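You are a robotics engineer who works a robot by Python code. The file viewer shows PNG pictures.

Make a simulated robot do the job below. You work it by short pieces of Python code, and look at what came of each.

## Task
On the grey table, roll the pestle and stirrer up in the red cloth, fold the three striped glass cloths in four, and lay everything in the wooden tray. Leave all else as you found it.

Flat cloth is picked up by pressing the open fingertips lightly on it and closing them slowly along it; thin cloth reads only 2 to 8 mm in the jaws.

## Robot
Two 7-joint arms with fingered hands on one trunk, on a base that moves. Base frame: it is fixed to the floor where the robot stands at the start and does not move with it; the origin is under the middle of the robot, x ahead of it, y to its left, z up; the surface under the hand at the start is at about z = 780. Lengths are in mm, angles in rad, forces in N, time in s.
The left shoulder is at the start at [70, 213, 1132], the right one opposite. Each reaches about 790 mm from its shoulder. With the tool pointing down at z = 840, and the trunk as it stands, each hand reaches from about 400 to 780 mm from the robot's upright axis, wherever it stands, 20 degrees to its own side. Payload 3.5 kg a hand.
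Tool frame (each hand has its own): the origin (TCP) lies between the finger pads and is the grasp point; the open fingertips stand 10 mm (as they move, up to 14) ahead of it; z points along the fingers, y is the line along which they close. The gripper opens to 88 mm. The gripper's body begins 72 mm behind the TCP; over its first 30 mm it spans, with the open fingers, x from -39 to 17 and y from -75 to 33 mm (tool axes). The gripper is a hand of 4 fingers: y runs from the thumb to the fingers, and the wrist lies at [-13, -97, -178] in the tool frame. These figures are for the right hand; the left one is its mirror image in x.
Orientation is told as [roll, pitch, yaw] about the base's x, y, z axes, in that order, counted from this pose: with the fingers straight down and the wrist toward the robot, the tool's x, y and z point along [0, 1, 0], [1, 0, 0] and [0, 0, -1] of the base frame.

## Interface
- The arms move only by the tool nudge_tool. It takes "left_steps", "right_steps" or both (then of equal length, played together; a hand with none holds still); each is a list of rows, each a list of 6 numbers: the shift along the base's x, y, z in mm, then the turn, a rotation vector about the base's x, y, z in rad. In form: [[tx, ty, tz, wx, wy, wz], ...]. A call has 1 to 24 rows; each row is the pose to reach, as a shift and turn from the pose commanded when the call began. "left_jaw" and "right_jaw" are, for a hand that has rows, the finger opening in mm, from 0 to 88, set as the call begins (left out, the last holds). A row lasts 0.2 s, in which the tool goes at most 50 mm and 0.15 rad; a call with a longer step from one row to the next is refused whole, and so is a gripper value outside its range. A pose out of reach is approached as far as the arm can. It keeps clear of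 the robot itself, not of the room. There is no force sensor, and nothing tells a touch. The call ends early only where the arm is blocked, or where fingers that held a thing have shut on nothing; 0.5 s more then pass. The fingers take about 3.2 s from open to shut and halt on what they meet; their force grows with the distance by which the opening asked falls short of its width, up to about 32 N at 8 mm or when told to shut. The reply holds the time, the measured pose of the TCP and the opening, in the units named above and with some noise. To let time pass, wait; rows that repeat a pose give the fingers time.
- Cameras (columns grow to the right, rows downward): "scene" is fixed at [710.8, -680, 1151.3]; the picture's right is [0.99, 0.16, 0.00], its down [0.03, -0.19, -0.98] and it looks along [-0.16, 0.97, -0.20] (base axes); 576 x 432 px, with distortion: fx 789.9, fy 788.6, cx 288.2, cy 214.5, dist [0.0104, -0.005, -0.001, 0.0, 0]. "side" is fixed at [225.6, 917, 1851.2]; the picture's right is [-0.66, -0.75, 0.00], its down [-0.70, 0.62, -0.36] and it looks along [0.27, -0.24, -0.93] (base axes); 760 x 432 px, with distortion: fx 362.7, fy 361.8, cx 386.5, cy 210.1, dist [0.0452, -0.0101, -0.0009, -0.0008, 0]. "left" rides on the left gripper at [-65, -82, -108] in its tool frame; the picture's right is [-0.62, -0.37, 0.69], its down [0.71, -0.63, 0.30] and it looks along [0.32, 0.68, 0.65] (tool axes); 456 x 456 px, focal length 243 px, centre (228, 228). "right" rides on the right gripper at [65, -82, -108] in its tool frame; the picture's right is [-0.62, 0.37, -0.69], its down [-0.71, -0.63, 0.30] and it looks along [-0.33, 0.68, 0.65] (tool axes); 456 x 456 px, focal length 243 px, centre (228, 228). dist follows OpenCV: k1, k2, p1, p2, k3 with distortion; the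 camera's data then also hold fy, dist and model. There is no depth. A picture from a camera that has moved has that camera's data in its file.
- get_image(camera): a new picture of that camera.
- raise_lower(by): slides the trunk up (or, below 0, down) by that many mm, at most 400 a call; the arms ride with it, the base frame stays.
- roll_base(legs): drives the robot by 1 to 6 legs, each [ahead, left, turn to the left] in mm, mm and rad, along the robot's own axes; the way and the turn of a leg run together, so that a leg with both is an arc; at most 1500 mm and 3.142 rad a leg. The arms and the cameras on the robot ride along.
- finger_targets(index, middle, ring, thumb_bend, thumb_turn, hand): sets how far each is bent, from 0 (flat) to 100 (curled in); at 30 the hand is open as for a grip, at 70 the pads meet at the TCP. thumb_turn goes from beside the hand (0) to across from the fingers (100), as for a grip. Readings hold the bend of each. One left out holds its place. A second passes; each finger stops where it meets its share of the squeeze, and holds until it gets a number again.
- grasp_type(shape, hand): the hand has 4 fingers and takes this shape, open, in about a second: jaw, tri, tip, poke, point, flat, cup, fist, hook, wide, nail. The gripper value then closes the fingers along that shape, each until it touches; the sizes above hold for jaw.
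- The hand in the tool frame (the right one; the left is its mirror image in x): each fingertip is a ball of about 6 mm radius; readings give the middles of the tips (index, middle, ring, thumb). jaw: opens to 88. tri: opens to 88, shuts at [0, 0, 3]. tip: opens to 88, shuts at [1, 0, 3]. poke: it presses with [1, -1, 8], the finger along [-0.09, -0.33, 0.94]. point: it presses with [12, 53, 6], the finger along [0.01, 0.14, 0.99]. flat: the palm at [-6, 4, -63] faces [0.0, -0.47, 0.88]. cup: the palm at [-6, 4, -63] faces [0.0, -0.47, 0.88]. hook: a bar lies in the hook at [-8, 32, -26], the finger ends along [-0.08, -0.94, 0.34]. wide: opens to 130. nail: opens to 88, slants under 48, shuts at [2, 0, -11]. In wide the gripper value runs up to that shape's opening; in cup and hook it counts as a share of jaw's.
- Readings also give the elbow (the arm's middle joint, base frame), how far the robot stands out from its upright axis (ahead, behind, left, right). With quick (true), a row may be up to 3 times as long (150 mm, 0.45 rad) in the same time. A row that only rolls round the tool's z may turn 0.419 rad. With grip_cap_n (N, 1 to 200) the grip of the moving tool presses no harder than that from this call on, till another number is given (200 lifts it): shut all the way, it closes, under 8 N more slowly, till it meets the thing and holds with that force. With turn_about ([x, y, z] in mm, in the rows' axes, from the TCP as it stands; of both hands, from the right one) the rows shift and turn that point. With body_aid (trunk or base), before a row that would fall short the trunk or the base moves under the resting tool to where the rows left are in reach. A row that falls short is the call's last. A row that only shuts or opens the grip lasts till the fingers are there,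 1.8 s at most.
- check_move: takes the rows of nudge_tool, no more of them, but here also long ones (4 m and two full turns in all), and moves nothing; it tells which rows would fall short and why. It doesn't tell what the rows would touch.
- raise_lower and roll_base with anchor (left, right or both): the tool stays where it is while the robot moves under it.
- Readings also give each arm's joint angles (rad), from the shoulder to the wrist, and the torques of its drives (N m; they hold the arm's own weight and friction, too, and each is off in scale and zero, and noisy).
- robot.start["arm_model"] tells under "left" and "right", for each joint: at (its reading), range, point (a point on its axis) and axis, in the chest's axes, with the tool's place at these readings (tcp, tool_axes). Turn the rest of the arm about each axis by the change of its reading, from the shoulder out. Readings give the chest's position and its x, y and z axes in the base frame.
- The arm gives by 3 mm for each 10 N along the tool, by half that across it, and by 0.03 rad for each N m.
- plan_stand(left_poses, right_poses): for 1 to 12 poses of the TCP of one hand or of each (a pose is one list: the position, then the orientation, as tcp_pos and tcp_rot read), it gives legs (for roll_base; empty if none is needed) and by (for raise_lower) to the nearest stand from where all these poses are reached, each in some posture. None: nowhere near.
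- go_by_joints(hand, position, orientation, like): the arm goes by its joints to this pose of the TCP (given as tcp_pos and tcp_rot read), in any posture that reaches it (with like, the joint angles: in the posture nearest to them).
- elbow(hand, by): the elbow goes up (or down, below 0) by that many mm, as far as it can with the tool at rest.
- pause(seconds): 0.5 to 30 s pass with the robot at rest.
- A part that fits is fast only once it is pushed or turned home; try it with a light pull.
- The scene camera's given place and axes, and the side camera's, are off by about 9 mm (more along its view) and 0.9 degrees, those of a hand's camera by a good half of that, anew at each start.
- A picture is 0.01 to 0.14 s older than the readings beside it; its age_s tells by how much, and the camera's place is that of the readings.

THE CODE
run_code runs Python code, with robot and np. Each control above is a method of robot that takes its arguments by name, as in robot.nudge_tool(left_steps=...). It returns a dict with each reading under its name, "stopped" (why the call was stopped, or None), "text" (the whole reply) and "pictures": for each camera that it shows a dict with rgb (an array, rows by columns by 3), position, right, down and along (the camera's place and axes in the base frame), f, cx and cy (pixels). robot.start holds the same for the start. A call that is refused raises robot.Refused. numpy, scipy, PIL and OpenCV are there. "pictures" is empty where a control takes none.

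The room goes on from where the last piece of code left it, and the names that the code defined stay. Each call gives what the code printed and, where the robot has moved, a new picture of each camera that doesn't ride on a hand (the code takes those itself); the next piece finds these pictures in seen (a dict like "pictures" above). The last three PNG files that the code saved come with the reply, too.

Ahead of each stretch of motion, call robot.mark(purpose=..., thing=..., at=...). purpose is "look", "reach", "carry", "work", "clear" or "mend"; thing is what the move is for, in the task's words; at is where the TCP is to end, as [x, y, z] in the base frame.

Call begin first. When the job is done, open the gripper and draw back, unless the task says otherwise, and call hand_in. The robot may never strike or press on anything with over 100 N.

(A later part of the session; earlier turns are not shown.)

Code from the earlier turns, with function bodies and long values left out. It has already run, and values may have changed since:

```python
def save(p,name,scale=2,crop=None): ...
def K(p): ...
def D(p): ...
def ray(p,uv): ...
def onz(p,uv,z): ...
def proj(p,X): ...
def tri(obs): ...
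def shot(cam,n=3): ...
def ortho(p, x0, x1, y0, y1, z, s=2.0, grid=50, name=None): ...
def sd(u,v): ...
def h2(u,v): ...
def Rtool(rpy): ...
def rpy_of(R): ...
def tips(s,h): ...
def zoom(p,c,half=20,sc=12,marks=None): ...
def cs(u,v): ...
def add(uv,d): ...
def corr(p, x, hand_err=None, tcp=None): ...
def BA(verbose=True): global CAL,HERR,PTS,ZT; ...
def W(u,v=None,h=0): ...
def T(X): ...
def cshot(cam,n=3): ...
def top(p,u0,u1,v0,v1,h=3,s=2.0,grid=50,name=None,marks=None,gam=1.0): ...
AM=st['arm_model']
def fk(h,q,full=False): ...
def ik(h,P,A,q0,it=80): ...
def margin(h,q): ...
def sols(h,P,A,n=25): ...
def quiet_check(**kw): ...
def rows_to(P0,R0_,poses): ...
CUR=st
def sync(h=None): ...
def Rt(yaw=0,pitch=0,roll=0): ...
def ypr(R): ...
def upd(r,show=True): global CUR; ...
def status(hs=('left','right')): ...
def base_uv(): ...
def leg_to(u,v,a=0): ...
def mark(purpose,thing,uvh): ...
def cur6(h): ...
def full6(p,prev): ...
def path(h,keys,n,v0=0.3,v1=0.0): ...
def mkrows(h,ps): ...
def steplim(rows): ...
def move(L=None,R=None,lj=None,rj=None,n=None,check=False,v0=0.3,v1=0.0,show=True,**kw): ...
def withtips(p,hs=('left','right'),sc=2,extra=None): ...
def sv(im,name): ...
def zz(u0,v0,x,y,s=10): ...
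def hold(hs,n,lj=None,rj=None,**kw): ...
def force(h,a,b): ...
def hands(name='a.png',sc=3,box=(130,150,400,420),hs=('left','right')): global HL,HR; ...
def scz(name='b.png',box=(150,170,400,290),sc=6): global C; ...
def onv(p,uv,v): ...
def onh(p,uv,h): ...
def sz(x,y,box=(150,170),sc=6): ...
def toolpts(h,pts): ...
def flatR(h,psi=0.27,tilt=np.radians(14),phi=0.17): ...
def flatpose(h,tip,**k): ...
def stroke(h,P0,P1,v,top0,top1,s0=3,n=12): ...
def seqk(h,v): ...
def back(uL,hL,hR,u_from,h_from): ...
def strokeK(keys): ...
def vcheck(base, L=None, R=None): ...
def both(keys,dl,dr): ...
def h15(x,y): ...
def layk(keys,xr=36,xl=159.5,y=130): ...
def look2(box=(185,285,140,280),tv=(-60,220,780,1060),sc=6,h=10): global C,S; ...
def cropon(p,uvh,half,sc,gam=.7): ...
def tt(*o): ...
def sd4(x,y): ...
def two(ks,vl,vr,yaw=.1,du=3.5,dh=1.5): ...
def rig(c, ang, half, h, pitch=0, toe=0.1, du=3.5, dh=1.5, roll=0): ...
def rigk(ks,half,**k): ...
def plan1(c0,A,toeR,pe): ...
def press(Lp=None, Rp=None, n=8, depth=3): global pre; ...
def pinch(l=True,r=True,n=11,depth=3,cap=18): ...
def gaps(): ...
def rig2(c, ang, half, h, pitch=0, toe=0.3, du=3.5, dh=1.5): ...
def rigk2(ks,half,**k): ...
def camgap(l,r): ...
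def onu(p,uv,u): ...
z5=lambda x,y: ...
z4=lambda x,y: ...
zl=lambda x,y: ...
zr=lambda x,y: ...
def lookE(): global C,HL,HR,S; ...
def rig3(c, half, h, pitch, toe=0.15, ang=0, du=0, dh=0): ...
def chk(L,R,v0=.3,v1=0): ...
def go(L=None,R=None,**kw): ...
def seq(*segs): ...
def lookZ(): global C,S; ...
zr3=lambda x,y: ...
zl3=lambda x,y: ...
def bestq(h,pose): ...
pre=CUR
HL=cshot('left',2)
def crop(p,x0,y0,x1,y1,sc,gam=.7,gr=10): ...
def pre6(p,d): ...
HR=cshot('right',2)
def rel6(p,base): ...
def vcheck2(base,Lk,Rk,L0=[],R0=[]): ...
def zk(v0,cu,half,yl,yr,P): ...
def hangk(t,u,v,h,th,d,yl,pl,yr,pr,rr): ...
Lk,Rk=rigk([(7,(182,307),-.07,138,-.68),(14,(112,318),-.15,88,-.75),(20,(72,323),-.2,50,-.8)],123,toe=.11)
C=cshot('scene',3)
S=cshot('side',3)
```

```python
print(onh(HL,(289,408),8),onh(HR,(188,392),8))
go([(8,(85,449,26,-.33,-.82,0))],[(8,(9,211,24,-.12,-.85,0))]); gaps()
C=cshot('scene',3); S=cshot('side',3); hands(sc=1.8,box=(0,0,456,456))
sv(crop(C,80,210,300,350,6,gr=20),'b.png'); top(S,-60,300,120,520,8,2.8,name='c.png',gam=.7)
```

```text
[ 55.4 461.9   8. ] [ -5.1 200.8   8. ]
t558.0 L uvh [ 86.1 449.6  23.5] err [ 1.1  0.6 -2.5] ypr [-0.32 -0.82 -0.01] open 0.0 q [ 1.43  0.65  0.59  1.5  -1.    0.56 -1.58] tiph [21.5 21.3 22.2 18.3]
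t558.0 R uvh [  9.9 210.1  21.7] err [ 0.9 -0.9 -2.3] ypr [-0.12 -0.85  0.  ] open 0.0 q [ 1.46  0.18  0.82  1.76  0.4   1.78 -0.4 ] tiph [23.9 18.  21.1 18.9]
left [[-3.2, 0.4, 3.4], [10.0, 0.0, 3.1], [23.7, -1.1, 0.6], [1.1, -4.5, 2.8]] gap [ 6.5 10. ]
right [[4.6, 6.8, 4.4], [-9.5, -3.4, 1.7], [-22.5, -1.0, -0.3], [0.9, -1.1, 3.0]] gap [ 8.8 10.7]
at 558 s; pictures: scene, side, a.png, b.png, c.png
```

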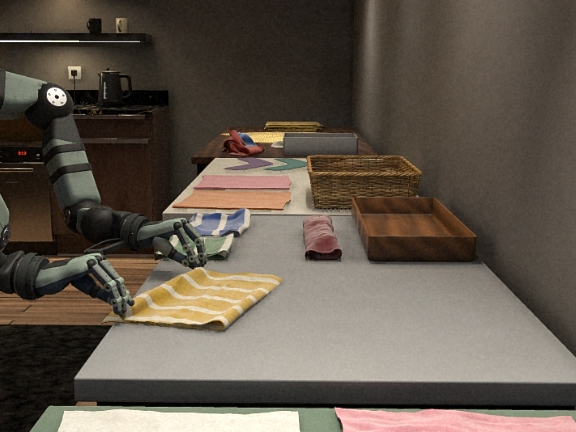

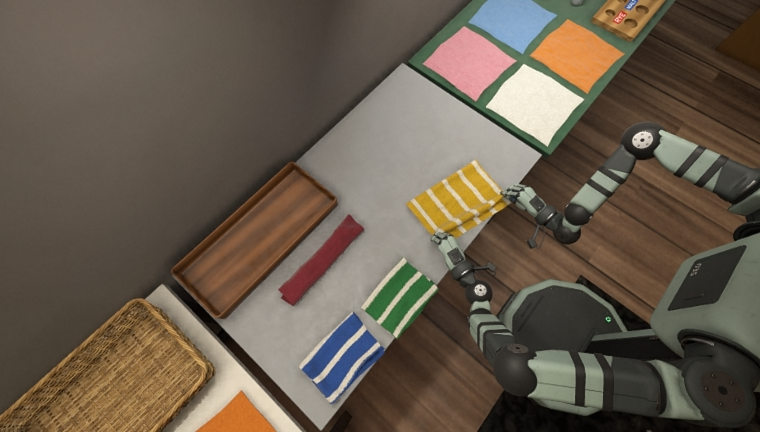

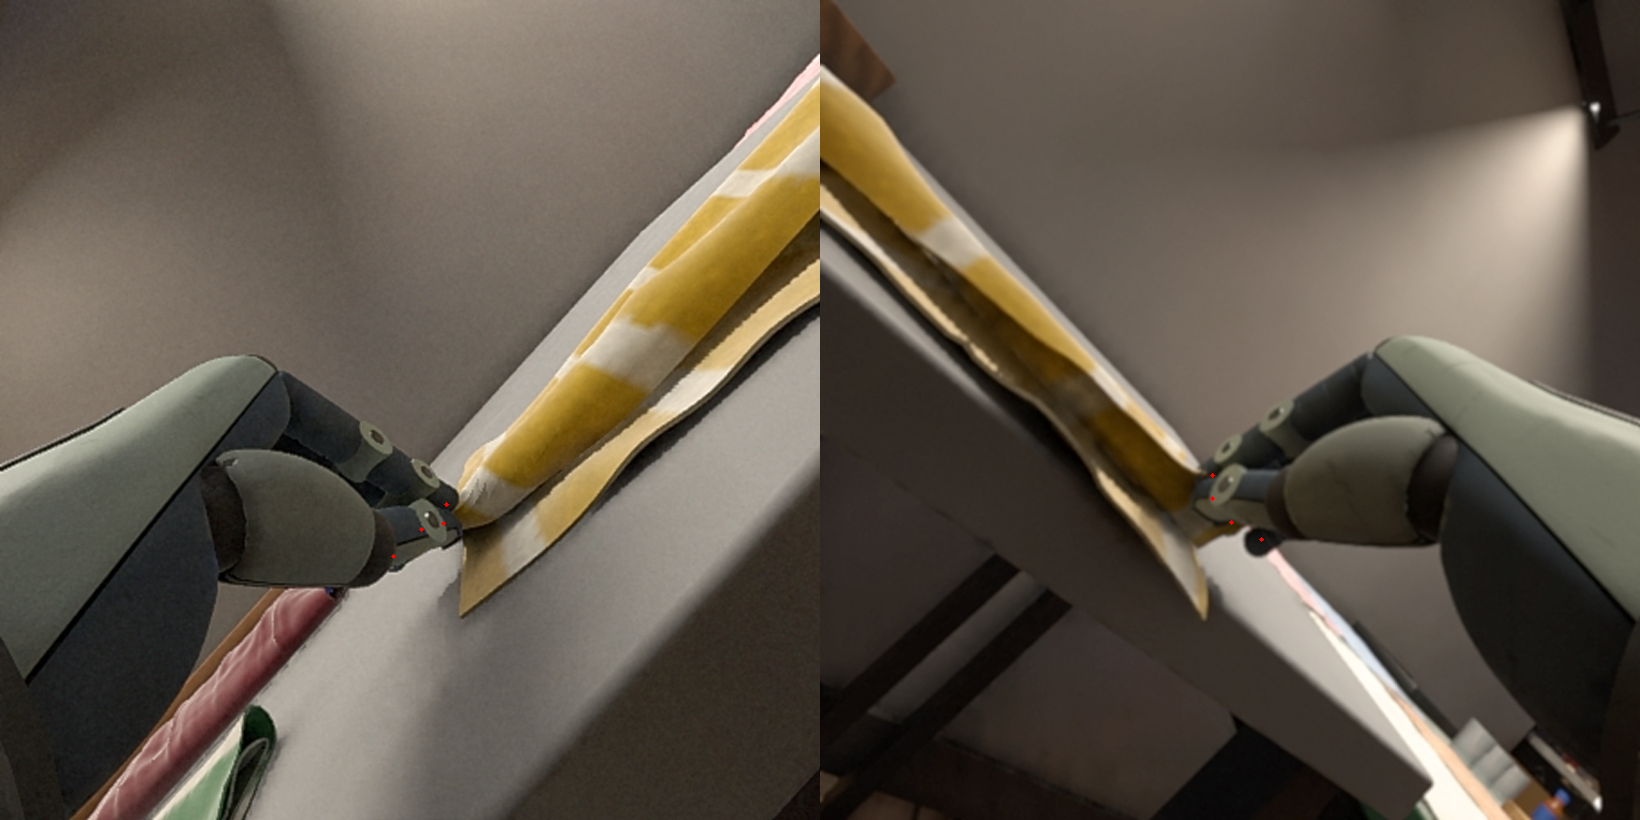

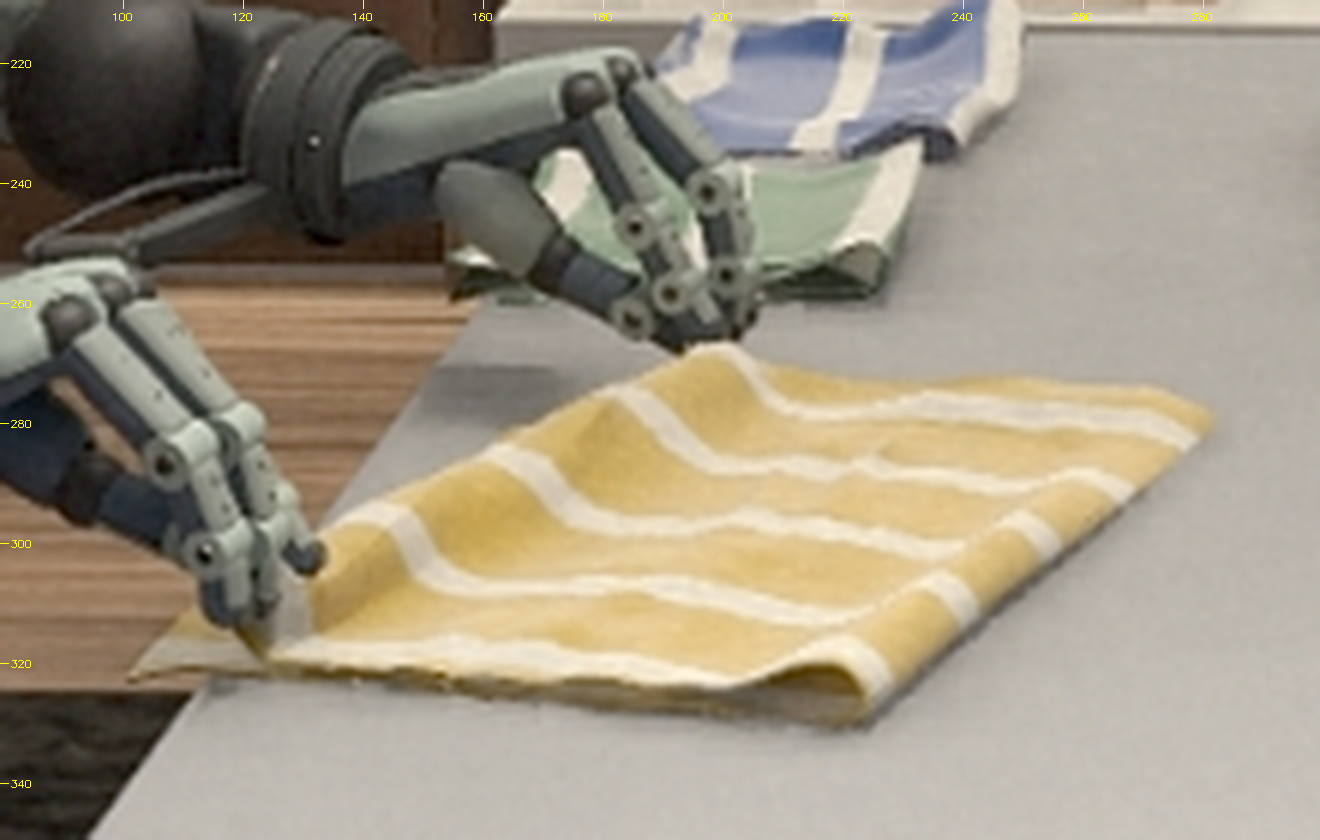

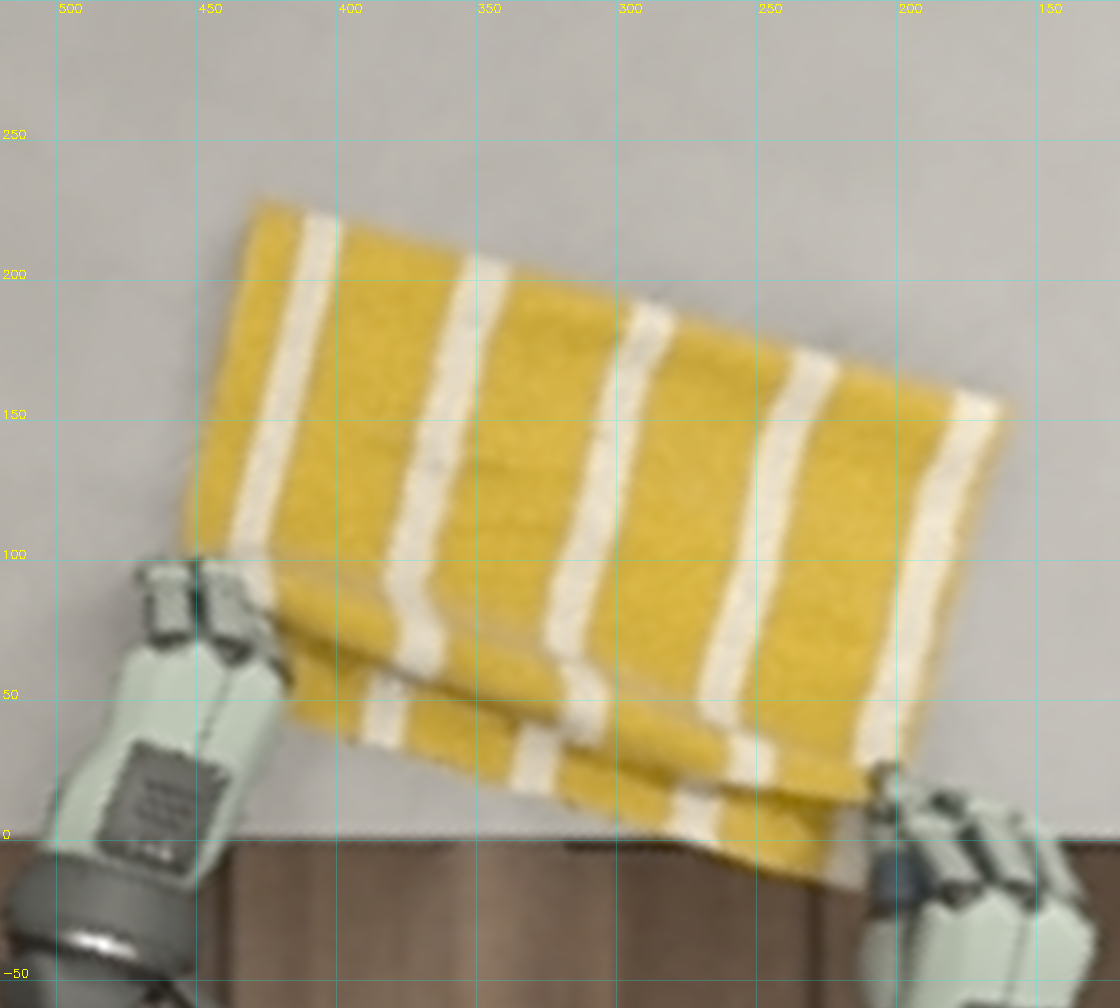

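```python
mark('clear','yellow striped glass cloth',(-45,215,70))
go([(4,(82,450,33)),(10,(38,463,37)),(16,(10,475,80,-.25,-.7,0))],[(4,(7,211,31)),(10,(-36,220,34)),(16,(-40,215,80,0,-.65,0))],lj=24,rj=24)
C=cshot('scene',3); S=cshot('side',6); hands(sc=1.8,box=(0,0,456,456))
sv(crop(C,80,210,300,350,6,gr=20),'b.png'); top(S,-60,300,120,520,6,2.8,name='c.png',gam=.7)
```

```text
t562.5 L uvh [ 11.5 475.6  77.6] err [ 1.5  0.6 -2.4] ypr [-0.25 -0.7   0.  ] open 23.0 q [ 1.7   0.91  0.48  2.04 -0.95  0.7  -1.81] tiph [86.3 86.4 88.4 63. ]
t562.5 R uvh [-39.  214.1  76.7] err [ 1.  -0.9 -3.3] ypr [-0.   -0.65 -0.  ] open 24.1 q [ 1.48  0.47  1.11  2.16  0.42  1.68 -0.75] tiph [84.8 85.  87.8 62.7]
at 563 s; pictures: scene, side, a.png, b.png, c.png
```

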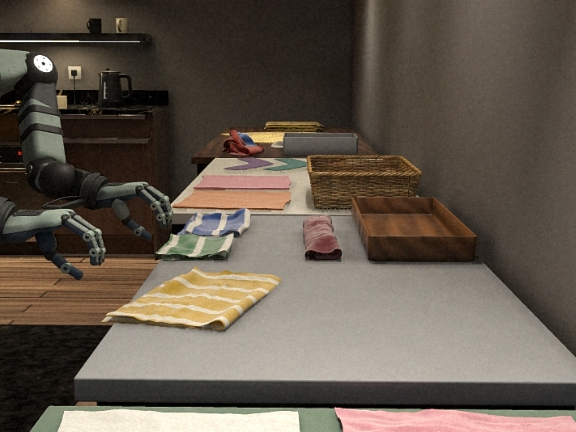

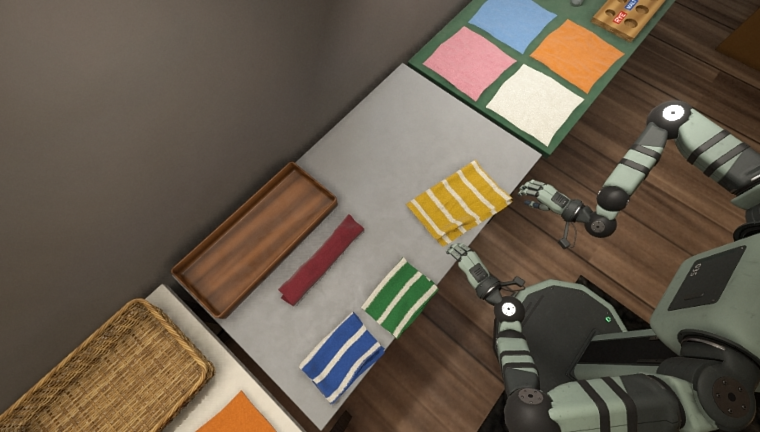

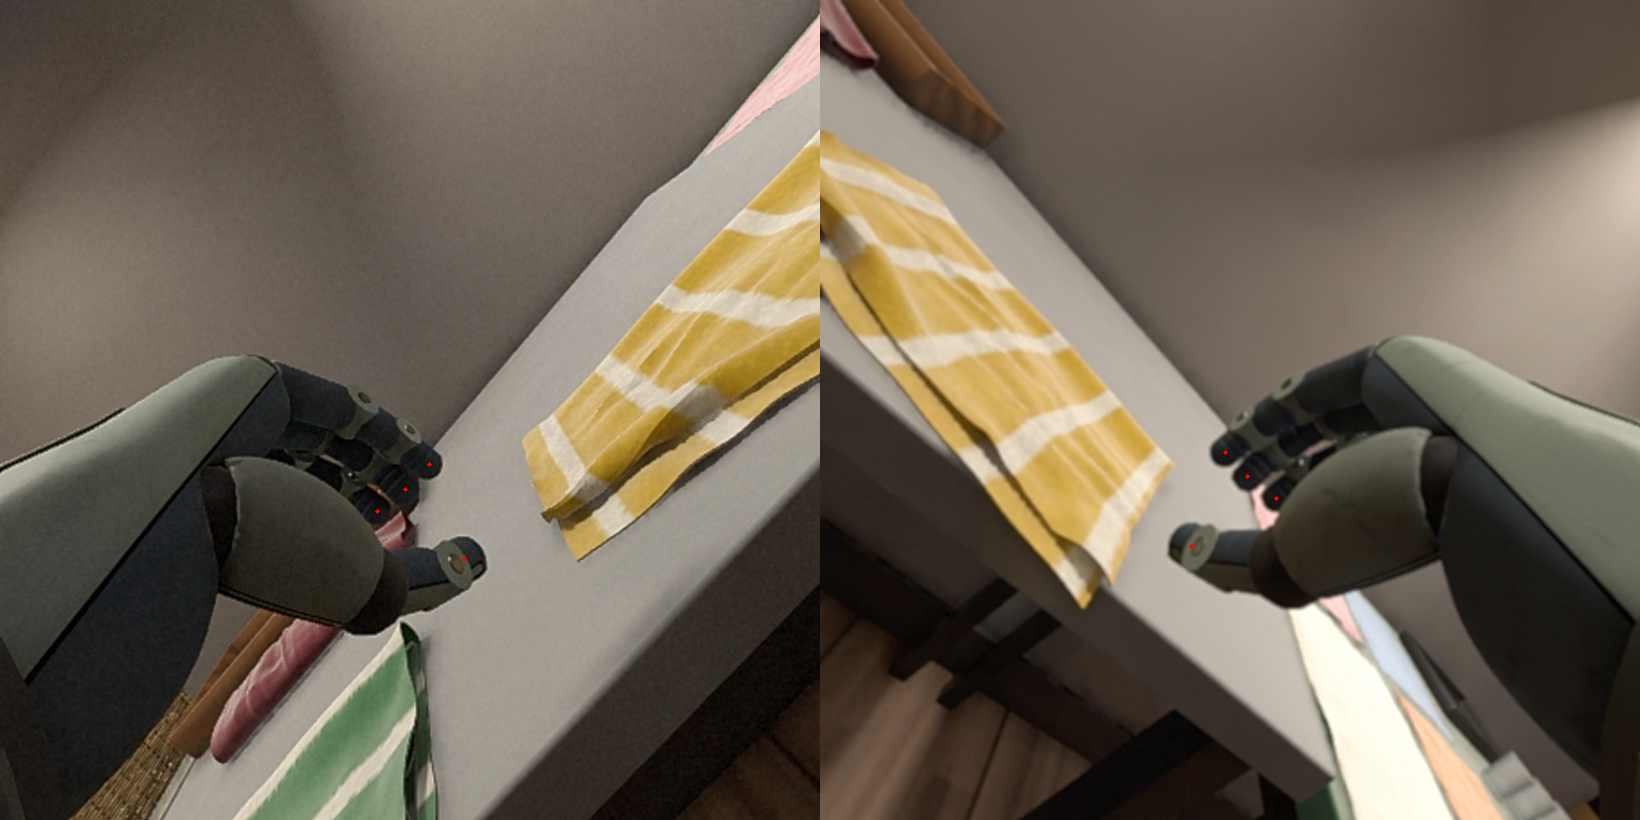

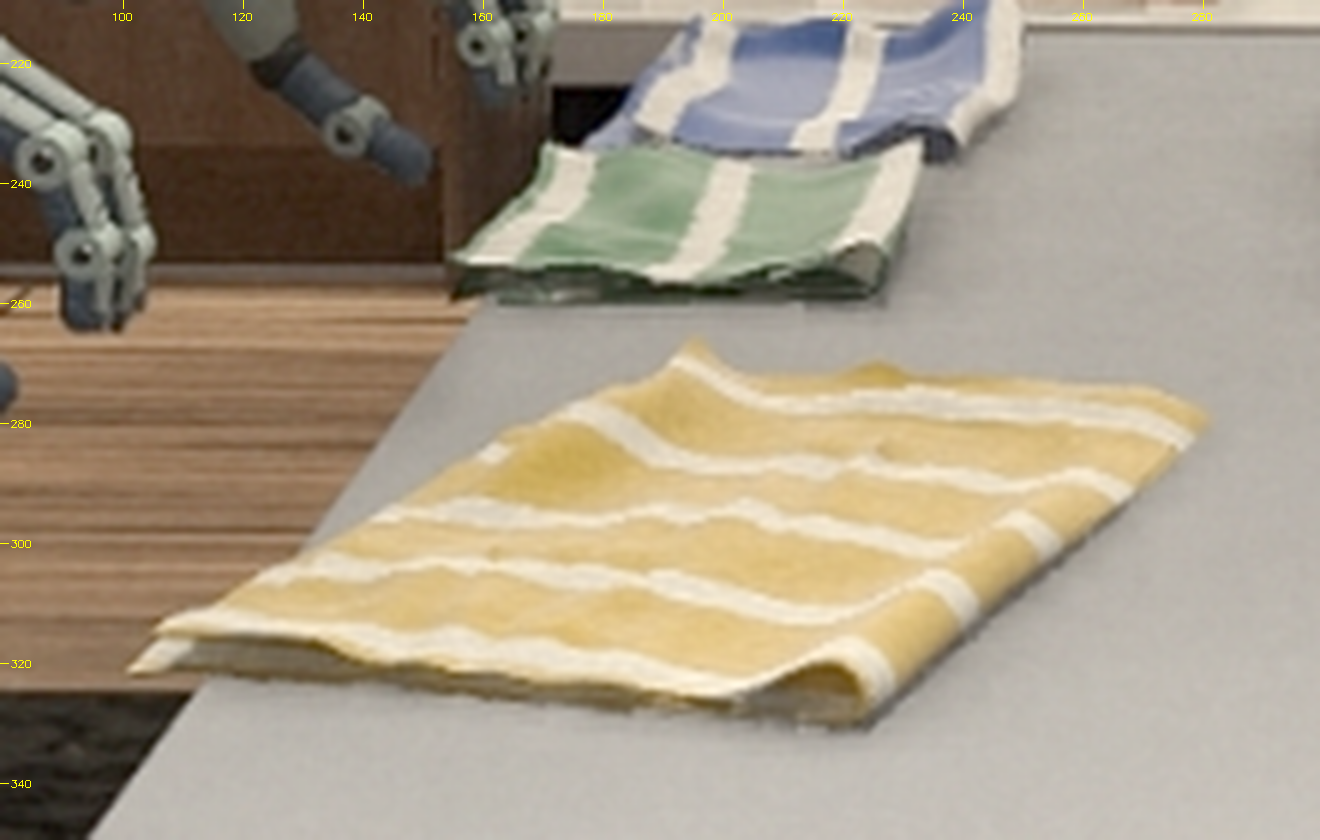

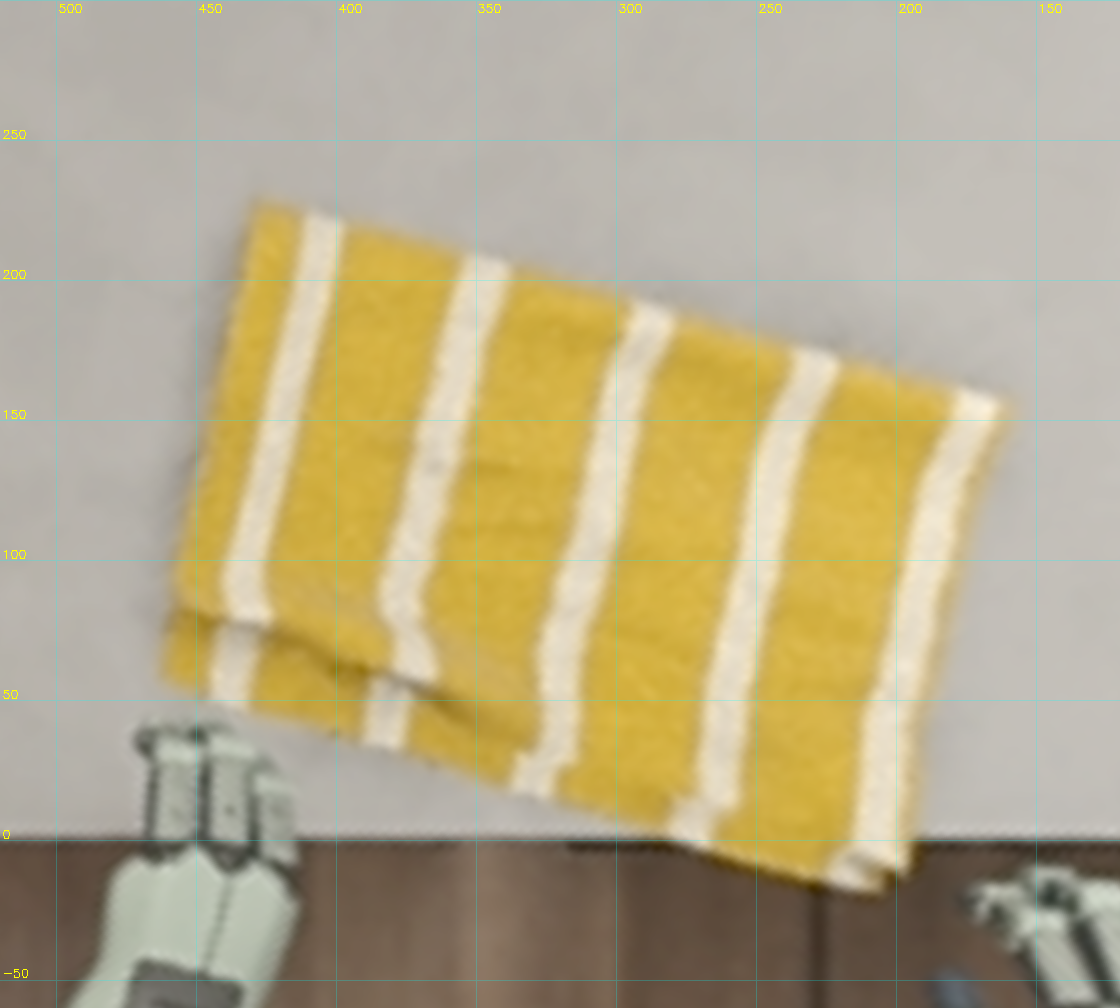

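```python
print(T(CUR['left_elbow']),T(CUR['right_elbow']),base_uv())
for y0 in (0.5,0.3,0.1):
  for u0 in (110,95):
    Lp=[(60,400,90,0,-.35,0),(u0,313,45,y0,-.02,0),(u0,313,9,y0,-.02,0),(u0+15,300,9,y0-.7,-.02,0),(u0,285,9,y0-1.344,-.02,0),(u0,285,50,y0-1.344,-.02,0),(0,370,70,-.4,-.7,0),(-80,360,2,-.13,-1.25,0)]
    print(y0,u0,quiet_check(left_steps=mkrows('left',[np.array(p) for p in Lp]))[:250])
print(quiet_check(right_steps=mkrows('right',[np.array(p) for p in [(-85,205,2,.13,-1.25,0),(-12,210,2,.13,-1.25,0),(-28,210,140,.13,-1.08,0),(-45,210,280,.13,-.75,0),(-45,210,200,.13,-.85,0),(182,210,99,.13,-.9,0),(15,210,25,.13,-1,0)]])))
```

```text
[-288.86607847  708.80976906  338.6       ] [-208.23841374  -51.74459434  302.6       ] (array([-550.7,  269.7]), 0.0, 1142.2)
0.5 110 every row is in reach
0.5 95 every row is in reach
0.3 110 every row is in reach
0.3 95 every row is in reach
0.1 110 left hand would fall short: row 5 (row 5: the arm is stretched; short by 3.0 mm and 0.105 rad; another posture of the arm reaches the last pose; with body_aid the robot looks for a place from which the rows are in reach)
0.1 95 every row is in reach
right hand would fall short: row 1, 2 (row 1: joint 6 at its end (1 is at the shoulder); short by 35.0 mm and 0.244 rad; another posture of the arm reaches the last pose; with body_aid the robot looks for a place from which the rows are in reach)
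at 563 s; pictures: scene, side
```

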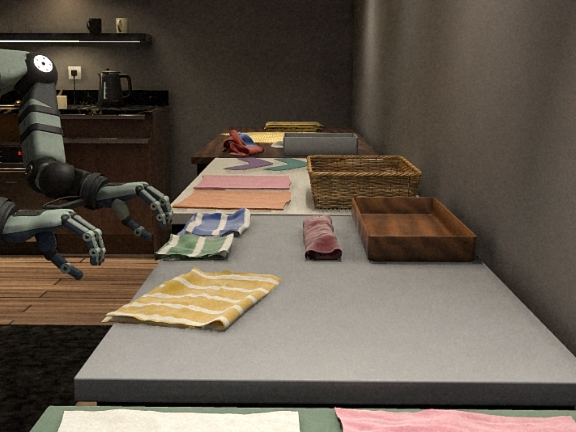

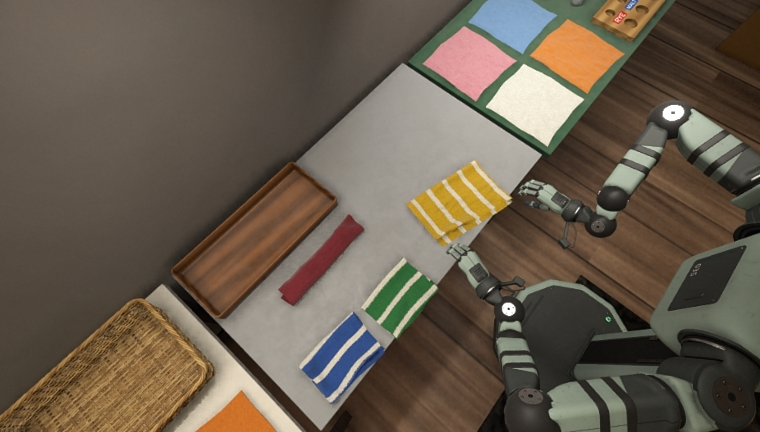

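```python
print(AM['right']['range'] if 'right' in AM else AM.keys())
for dz in (0,45,-60):
  for P_ in ([(-85,205,2,.13,-1.25,0),(-12,210,2,.13,-1.25,0)],[(-70,205,2,.13,-1.15,0),(-12,210,2,.13,-1.2,0)],[(-70,180,2,.13,-1.25,0),(-12,180,2,.13,-1.25,0)]):
    print(dz,P_[0],quiet_check(right_steps=mkrows('right',[rel6(p,(-550.7,269.7,0,dz)) for p in P_]))[:150])
```

```text
[[-1.15192, 2.96706], [-0.40143, 2.56563], [-2.56563, 2.56563], [0.03491, 2.51327], [-1.46608, 1.46608], [-2.00713, 2.00713], [-3.00197, 3.00197]]
0 (-85, 205, 2, 0.13, -1.25, 0) right hand would fall short: row 1, 2 (row 1: joint 6 at its end (1 is at the shoulder); short by 35.0 mm and 0.244 rad; another posture of the arm re
0 (-70, 205, 2, 0.13, -1.15, 0) right hand would fall short: row 1, 2 (row 1: joint 6 at its end (1 is at the shoulder); short by 19.0 mm and 0.122 rad; another posture of the arm re
0 (-70, 180, 2, 0.13, -1.25, 0) right hand would fall short: row 1, 2 (row 1: joint 6 at its end (1 is at the shoulder); short by 33.0 mm and 0.227 rad; another posture of the arm re
45 (-85, 205, 2, 0.13, -1.25, 0) right hand would fall short: row 1, 2 (row 1: joint 6 at its end (1 is at the shoulder); short by 49.0 mm and 0.227 rad; another posture of the arm re
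45 (-70, 205, 2, 0.13, -1.15, 0) right hand would fall short: row 1 (row 1: joint 6 at its end (1 is at the shoulder); short by 19.0 mm and 0.07 rad; another posture of the arm reache
45 (-70, 180, 2, 0.13, -1.25, 0) right hand would fall short: row 1, 2 (row 1: joint 6 at its end (1 is at the shoulder); short by 43.0 mm and 0.192 rad; another posture of the arm re
-60 (-85, 205, 2, 0.13, -1.25, 0) right hand would fall short: row 1, 2 (row 1: joint 6 at its end (1 is at the shoulder); short by 20.0 mm and 0.244 rad; another posture of the arm re
-60 (-70, 205, 2, 0.13, -1.15, 0) right hand would fall short: row 1, 2 (row 1: joint 6 at its end (1 is at the shoulder); short by 9.0 mm and 0.122 rad; another posture of the arm rea
-60 (-70, 180, 2, 0.13, -1.25, 0) right hand would fall short: row 1, 2 (row 1: joint 6 at its end (1 is at the shoulder); short by 18.0 mm and 0.227 rad; another posture of the arm re
at 563 s; pictures: scene, side
```

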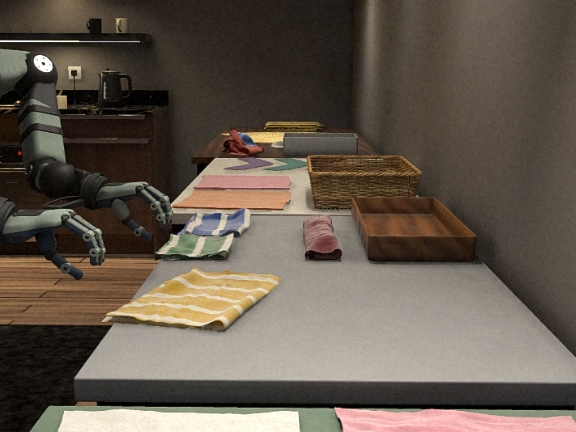

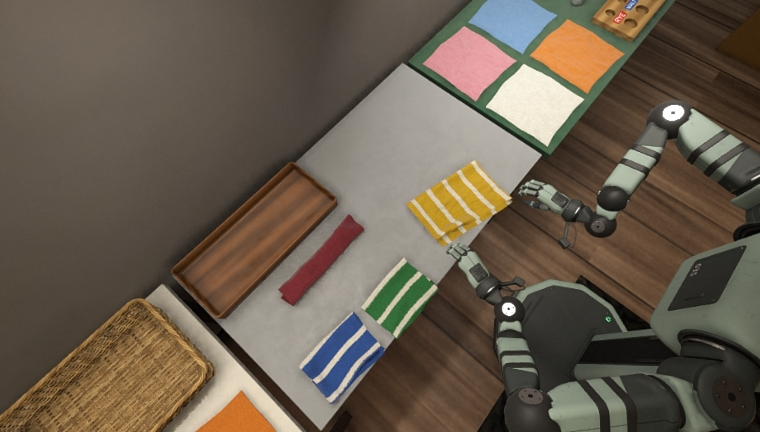

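```python
for via in [[(-45,200,70,.5,-.65,0)],[(-45,200,70,.7,-.7,0),(-70,200,30,.6,-1.05,0)],[(-30,190,120,.5,-.45,0),(-60,195,60,.45,-.9,0)],[(-45,200,70,.5,-.7,.4),(-70,200,30,.4,-1.05,.3)],[(-45,200,70,.3,-.7,.5),(-70,200,30,.2,-1.05,.4)],[(-45,200,70,.3,-.7,-.5),(-70,200,30,.2,-1.05,-.4)]]:
    print(via,quiet_check(right_steps=mkrows('right',[np.array(p,float) for p in via+[(-80,205,2,.13,-1.25,0),(-12,210,2,.13,-1.25,0)]]))[:130])
```

```text
[(-45, 200, 70, 0.5, -0.65, 0)] every row is in reach
[(-45, 200, 70, 0.7, -0.7, 0), (-70, 200, 30, 0.6, -1.05, 0)] right hand would fall short: row 2, 3, 4 (row 2: joint 2, 6 at its end (1 is at the shoulder); short by 8.0 mm and 0.052 rad; anot
[(-30, 190, 120, 0.5, -0.45, 0), (-60, 195, 60, 0.45, -0.9, 0)] every row is in reach
[(-45, 200, 70, 0.5, -0.7, 0.4), (-70, 200, 30, 0.4, -1.05, 0.3)] every row is in reach
[(-45, 200, 70, 0.3, -0.7, 0.5), (-70, 200, 30, 0.2, -1.05, 0.4)] right hand would fall short: row 1, 2, 3, 4 (row 1: the arm would meet the robot's body; short by 1.0 mm and 0.052 rad; another po
[(-45, 200, 70, 0.3, -0.7, -0.5), (-70, 200, 30, 0.2, -1.05, -0.4)] right hand would fall short: row 2, 3, 4 (row 2: joint 6 at its end (1 is at the shoulder); short by 21.0 mm and 0.157 rad; anothe
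at 563 s; pictures: scene, side
```

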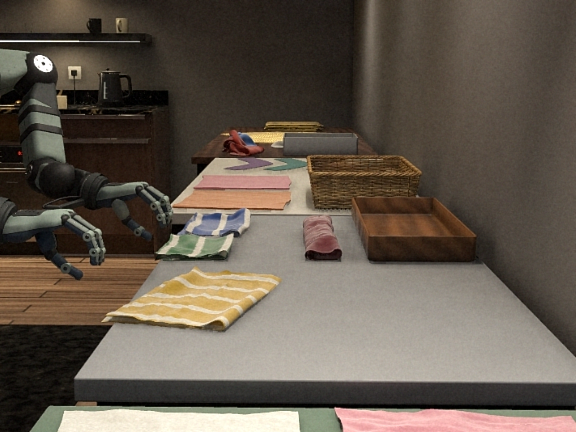

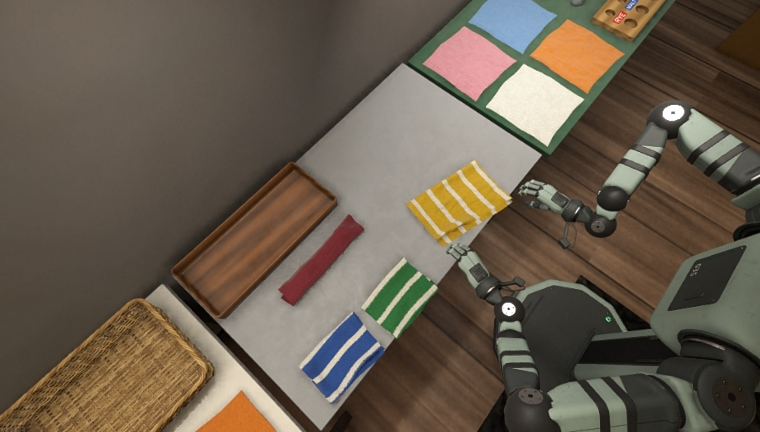

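```python
Lk=[(7,(55,410,88,0,-.4,0)),(15,(106,322,55,.36,-.05,0)),(20,(109,313,26,.4,-.02,0))]
Rk=[(7,(-48,196,70,.5,-.66,0)),(20,(-88,195,2,.13,-1.25,0))]
print(chk(Lk,Rk))
mark('reach','yellow striped glass cloth',(109,313,9))
go(Lk,Rk,lj=84,rj=50,v1=.3); pre=CUR
go([(4,(None,None,10))],None,v0=.6)
print(force('left',pre,CUR)[0],T(tips(CUR,'left')).round(1),CUR['left_fingertips'],base_uv())
```

```text
('right hand would fall short: row 5, 6, 7, 8, 9, 15, 16, 17, 18, 19, 20 (row 5: joint 2 at its end (1 is at the shoulder); short by 3.0 mm and 0.07 rad; another posture of the arm reaches the last pose; with body_aid the robot looks for a place from which the rows are in reach)', [(np.float64(16.4), np.float64(0.078)), (np.float64(8.5), np.float64(0.101))])
right hand would fall short: row 5, 6, 7, 8, 9, 16, 17, 18, 19, 20 (row 5: joint 2 at its end (1 is at the shoulder); short by 3.0 mm and 0.07 rad; another posture of the arm reaches the last pose; with body_aid the robot looks for a place from which the rows are in reach) [(np.float64(16.4), np.float64(0.078)), (np.float64(8.0), np.float64(0.101))]
Traceback (most recent call last):
  File "code176", line 5, in <module>
    go(Lk,Rk,lj=84,rj=50,v1=.3); pre=CUR
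    ~~^^^^^^^^^^^^^^^^^^^^^^^^^
  File "code115", line 9, in go
    if 'every row is in reach' not in t or 'short' in t: print(t,s); raise RuntimeError('not in reach; nothing moved')
                                                                     ^^^^^^^^^^^^^^^^^^^^^^^^^^^^^^^^^^^^^^^^^^^^^^^^^
RuntimeError: not in reach; nothing moved
at 563 s; pictures: scene, side
```

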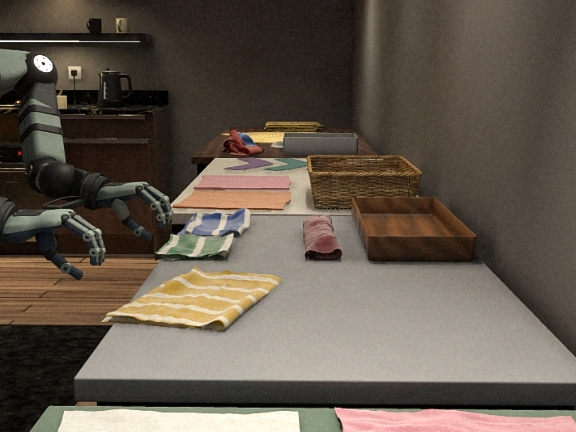

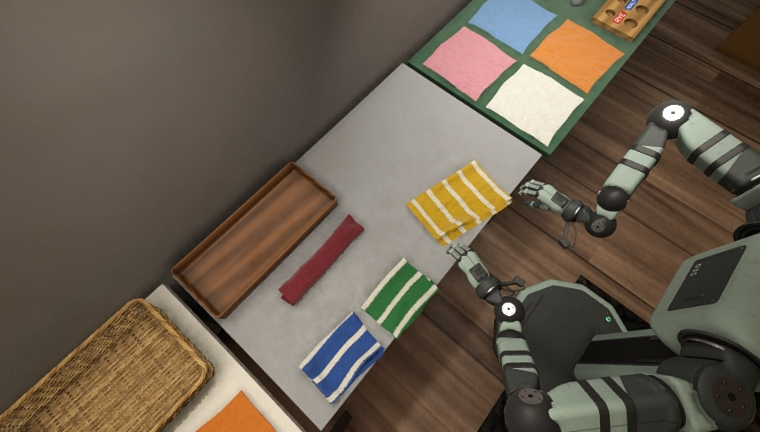

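```python
for via in [(-30,190,120,.5,-.45,0),(-20,170,110,.45,-.45,0),(0,150,100,.5,-.5,0),(-30,160,90,.55,-.55,0),(-20,180,100,.35,-.4,0)]:
  for via2 in [(-60,180,60,.5,-.9,0),(-50,160,50,.55,-.95,0)]:
    Rk=[(8,via),(16,via2),(24,(-85,190,2,.2,-1.25,0))]
    print(via,via2,chk(None,Rk)[0][:110])
print([k for k in CUR if 'chest' in k])
def to_chest(p6):
    A=np.array(CUR['chest axes']); c=np.array(CUR['chest']) if 'chest' in CUR else np.array(CUR['chest position'])
    return A@(W(p6[:3])-c),A@Rt(*p6[3:]),A,c
Pc,Ac,A_,c_=to_chest((-85,195,2,.13,-1.25,0)); q0=np.array(CUR['right_joint angles'])
for like in ([1.4,.6,.6,1.8,-1.2,.7,-1.9],[1.2,.3,1.0,1.8,-1.2,.7,-1.9]):
    q1,ok=ik('right',Pc,Ac,like); print(ok,q0.round(2),q1.round(2))
    print(np.array([T(A_.T@fk('right',q0+(q1-q0)*s)[0]+c_) for s in np.linspace(0,1,7)]).round(0))
```

```text
(-30, 190, 120, 0.5, -0.45, 0) (-60, 180, 60, 0.5, -0.9, 0) every row is in reach
(-30, 190, 120, 0.5, -0.45, 0) (-50, 160, 50, 0.55, -0.95, 0) every row is in reach
(-20, 170, 110, 0.45, -0.45, 0) (-60, 180, 60, 0.5, -0.9, 0) every row is in reach
(-20, 170, 110, 0.45, -0.45, 0) (-50, 160, 50, 0.55, -0.95, 0) every row is in reach
(0, 150, 100, 0.5, -0.5, 0) (-60, 180, 60, 0.5, -0.9, 0) every row is in reach
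(0, 150, 100, 0.5, -0.5, 0) (-50, 160, 50, 0.55, -0.95, 0) every row is in reach
(-30, 160, 90, 0.55, -0.55, 0) (-60, 180, 60, 0.5, -0.9, 0) every row is in reach
(-30, 160, 90, 0.55, -0.55, 0) (-50, 160, 50, 0.55, -0.95, 0) every row is in reach
(-20, 180, 100, 0.35, -0.4, 0) (-60, 180, 60, 0.5, -0.9, 0) every row is in reach
(-20, 180, 100, 0.35, -0.4, 0) (-50, 160, 50, 0.55, -0.95, 0) every row is in reach
['chest position', 'chest axes']
True [ 1.48  0.47  1.11  2.16  0.42  1.68 -0.75] [ 0.22  0.42  1.69  1.56 -1.39 -0.17 -2.69]
[[-41. 212.  78.]
 [-75. 276.  11.]
 [-95. 337. -12.]
 [-91. 367.  -7.]
 [-70. 350.   3.]
 [-60. 286.   4.]
 [-85. 195.   2.]]
True [ 1.48  0.47  1.11  2.16  0.42  1.68 -0.75] [ 0.25  0.42  1.63  1.55 -1.44 -0.14 -2.67]
[[-41. 212.  78.]
 [-73. 274.  10.]
 [-93. 333. -14.]
 [-88. 362. -11.]
 [-69. 346.  -1.]
 [-59. 284.   2.]
 [-85. 195.   2.]]
at 563 s; pictures: scene, side
```

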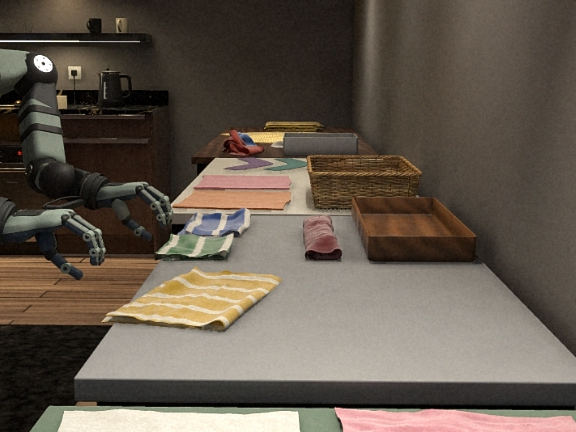

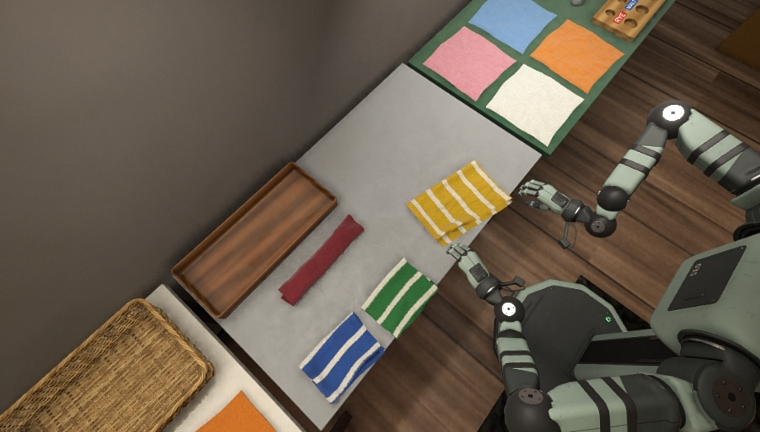

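```python
Lk=[(8,(55,410,88,0,-.4,0)),(18,(106,322,55,.36,-.05,0)),(24,(109,313,24,.4,-.02,0))]
Rk=[(8,(-30,160,90,.55,-.55,0)),(16,(-60,180,60,.5,-.9,0)),(24,(-85,190,2,.2,-1.25,0))]
mark('reach','yellow striped glass cloth',(109,313,9))
go(Lk,Rk,lj=84,rj=50); pre=CUR
go([(4,(None,None,10))],None,v0=.6)
print(force('left',pre,CUR)[0],T(tips(CUR,'left')).round(1),CUR['left_fingertips'],base_uv())
```

```text
t570.0 L uvh [109.7 313.7  21.7] err [ 0.7  0.7 -2.3] ypr [ 0.4  -0.02  0.01] open 82.0 q [ 1.51 -0.06  1.37  0.8   1.16  0.56 -0.36] tiph [20.  18.8 23.1 18.1]
t570.0 R uvh [-84.1 188.9  -0.6] err [ 0.9 -1.1 -2.6] ypr [ 0.18 -1.25  0.02] open 49.3 q [ 0.34  0.48  1.5   1.54 -1.49 -0.09 -2.58] tiph [ 27.3  27.9  28.9 -31.4]
t571.3 L uvh [110.8 313.6  11.6] err [1.8 0.6 1.6] ypr [ 0.4  -0.02  0.01] open 80.9 q [ 1.49 -0.08  1.35  0.75  1.13  0.55 -0.38] tiph [10.   9.7 13.2  9.7]
[-1.1  0.2  6.8] [[155.7 327.6  10. ]
 [152.6 342.3   9.7]
 [146.  353.2  13.2]
 [ 65.4 294.4   9.7]] [[-4.8, 46.7, 2.6], [9.9, 49.6, 3.1], [22.6, 48.0, -0.3], [0.3, -49.3, 0.8]] (array([-550.7,  269.7]), 0.0, 1142.6)
at 571 s; pictures: scene, side
```

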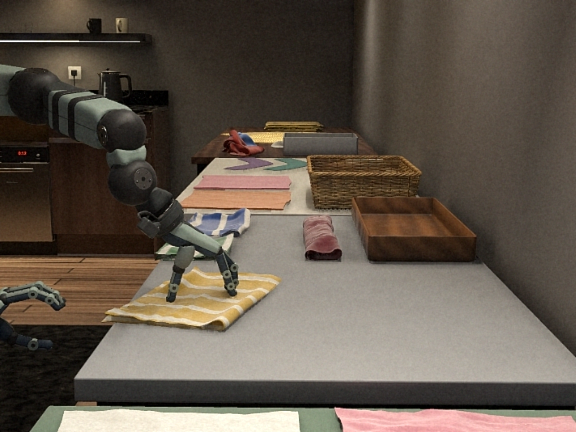

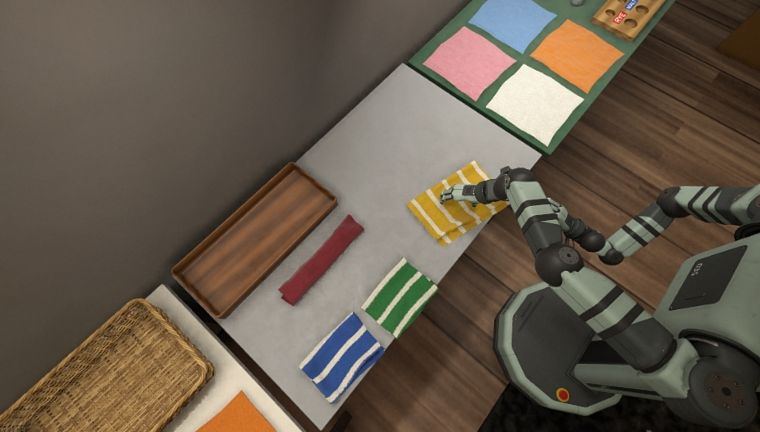

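```python
Lk=[(9,(120,300,10,-.27)),(20,(112,285,10,-.944))]
print(chk(Lk,None))
mark('work','yellow striped glass cloth',(112,285,10))
go(Lk,None)
print(force('left',pre,CUR)[0],T(tips(CUR,'left')).round(1),CUR['left_fingertips'])
C=cshot('scene',3); S=cshot('side',4); hands(sc=1.8,box=(0,0,456,456))
sv(crop(C,30,210,320,360,5,gr=20),'b.png'); top(S,-100,300,100,500,6,2.6,name='c.png',gam=.7)
```

```text
('every row is in reach', [(np.float64(2.4), np.float64(0.092))])
t575.6 L uvh [116.1 287.5  11.5] err [4.1 2.5 1.5] ypr [-0.94 -0.02  0.  ] open 75.6 q [ 1.57  0.13  1.01  0.84  0.41 -0.35 -1.46] tiph [ 9.8  9.3 12.9  9.7]
[-0.6  1.1  1.6] [[140.8 245.8   9.8]
 [152.1 255.2   9.3]
 [162.6 262.1  12.9]
 [ 88.7 322.2   9.7]] [[-4.7, 48.2, 2.7], [10.0, 47.3, 3.2], [22.6, 48.0, -0.3], [-1.6, -44.2, 0.9]]
at 583 s; pictures: scene, side, a.png, b.png, c.png
```

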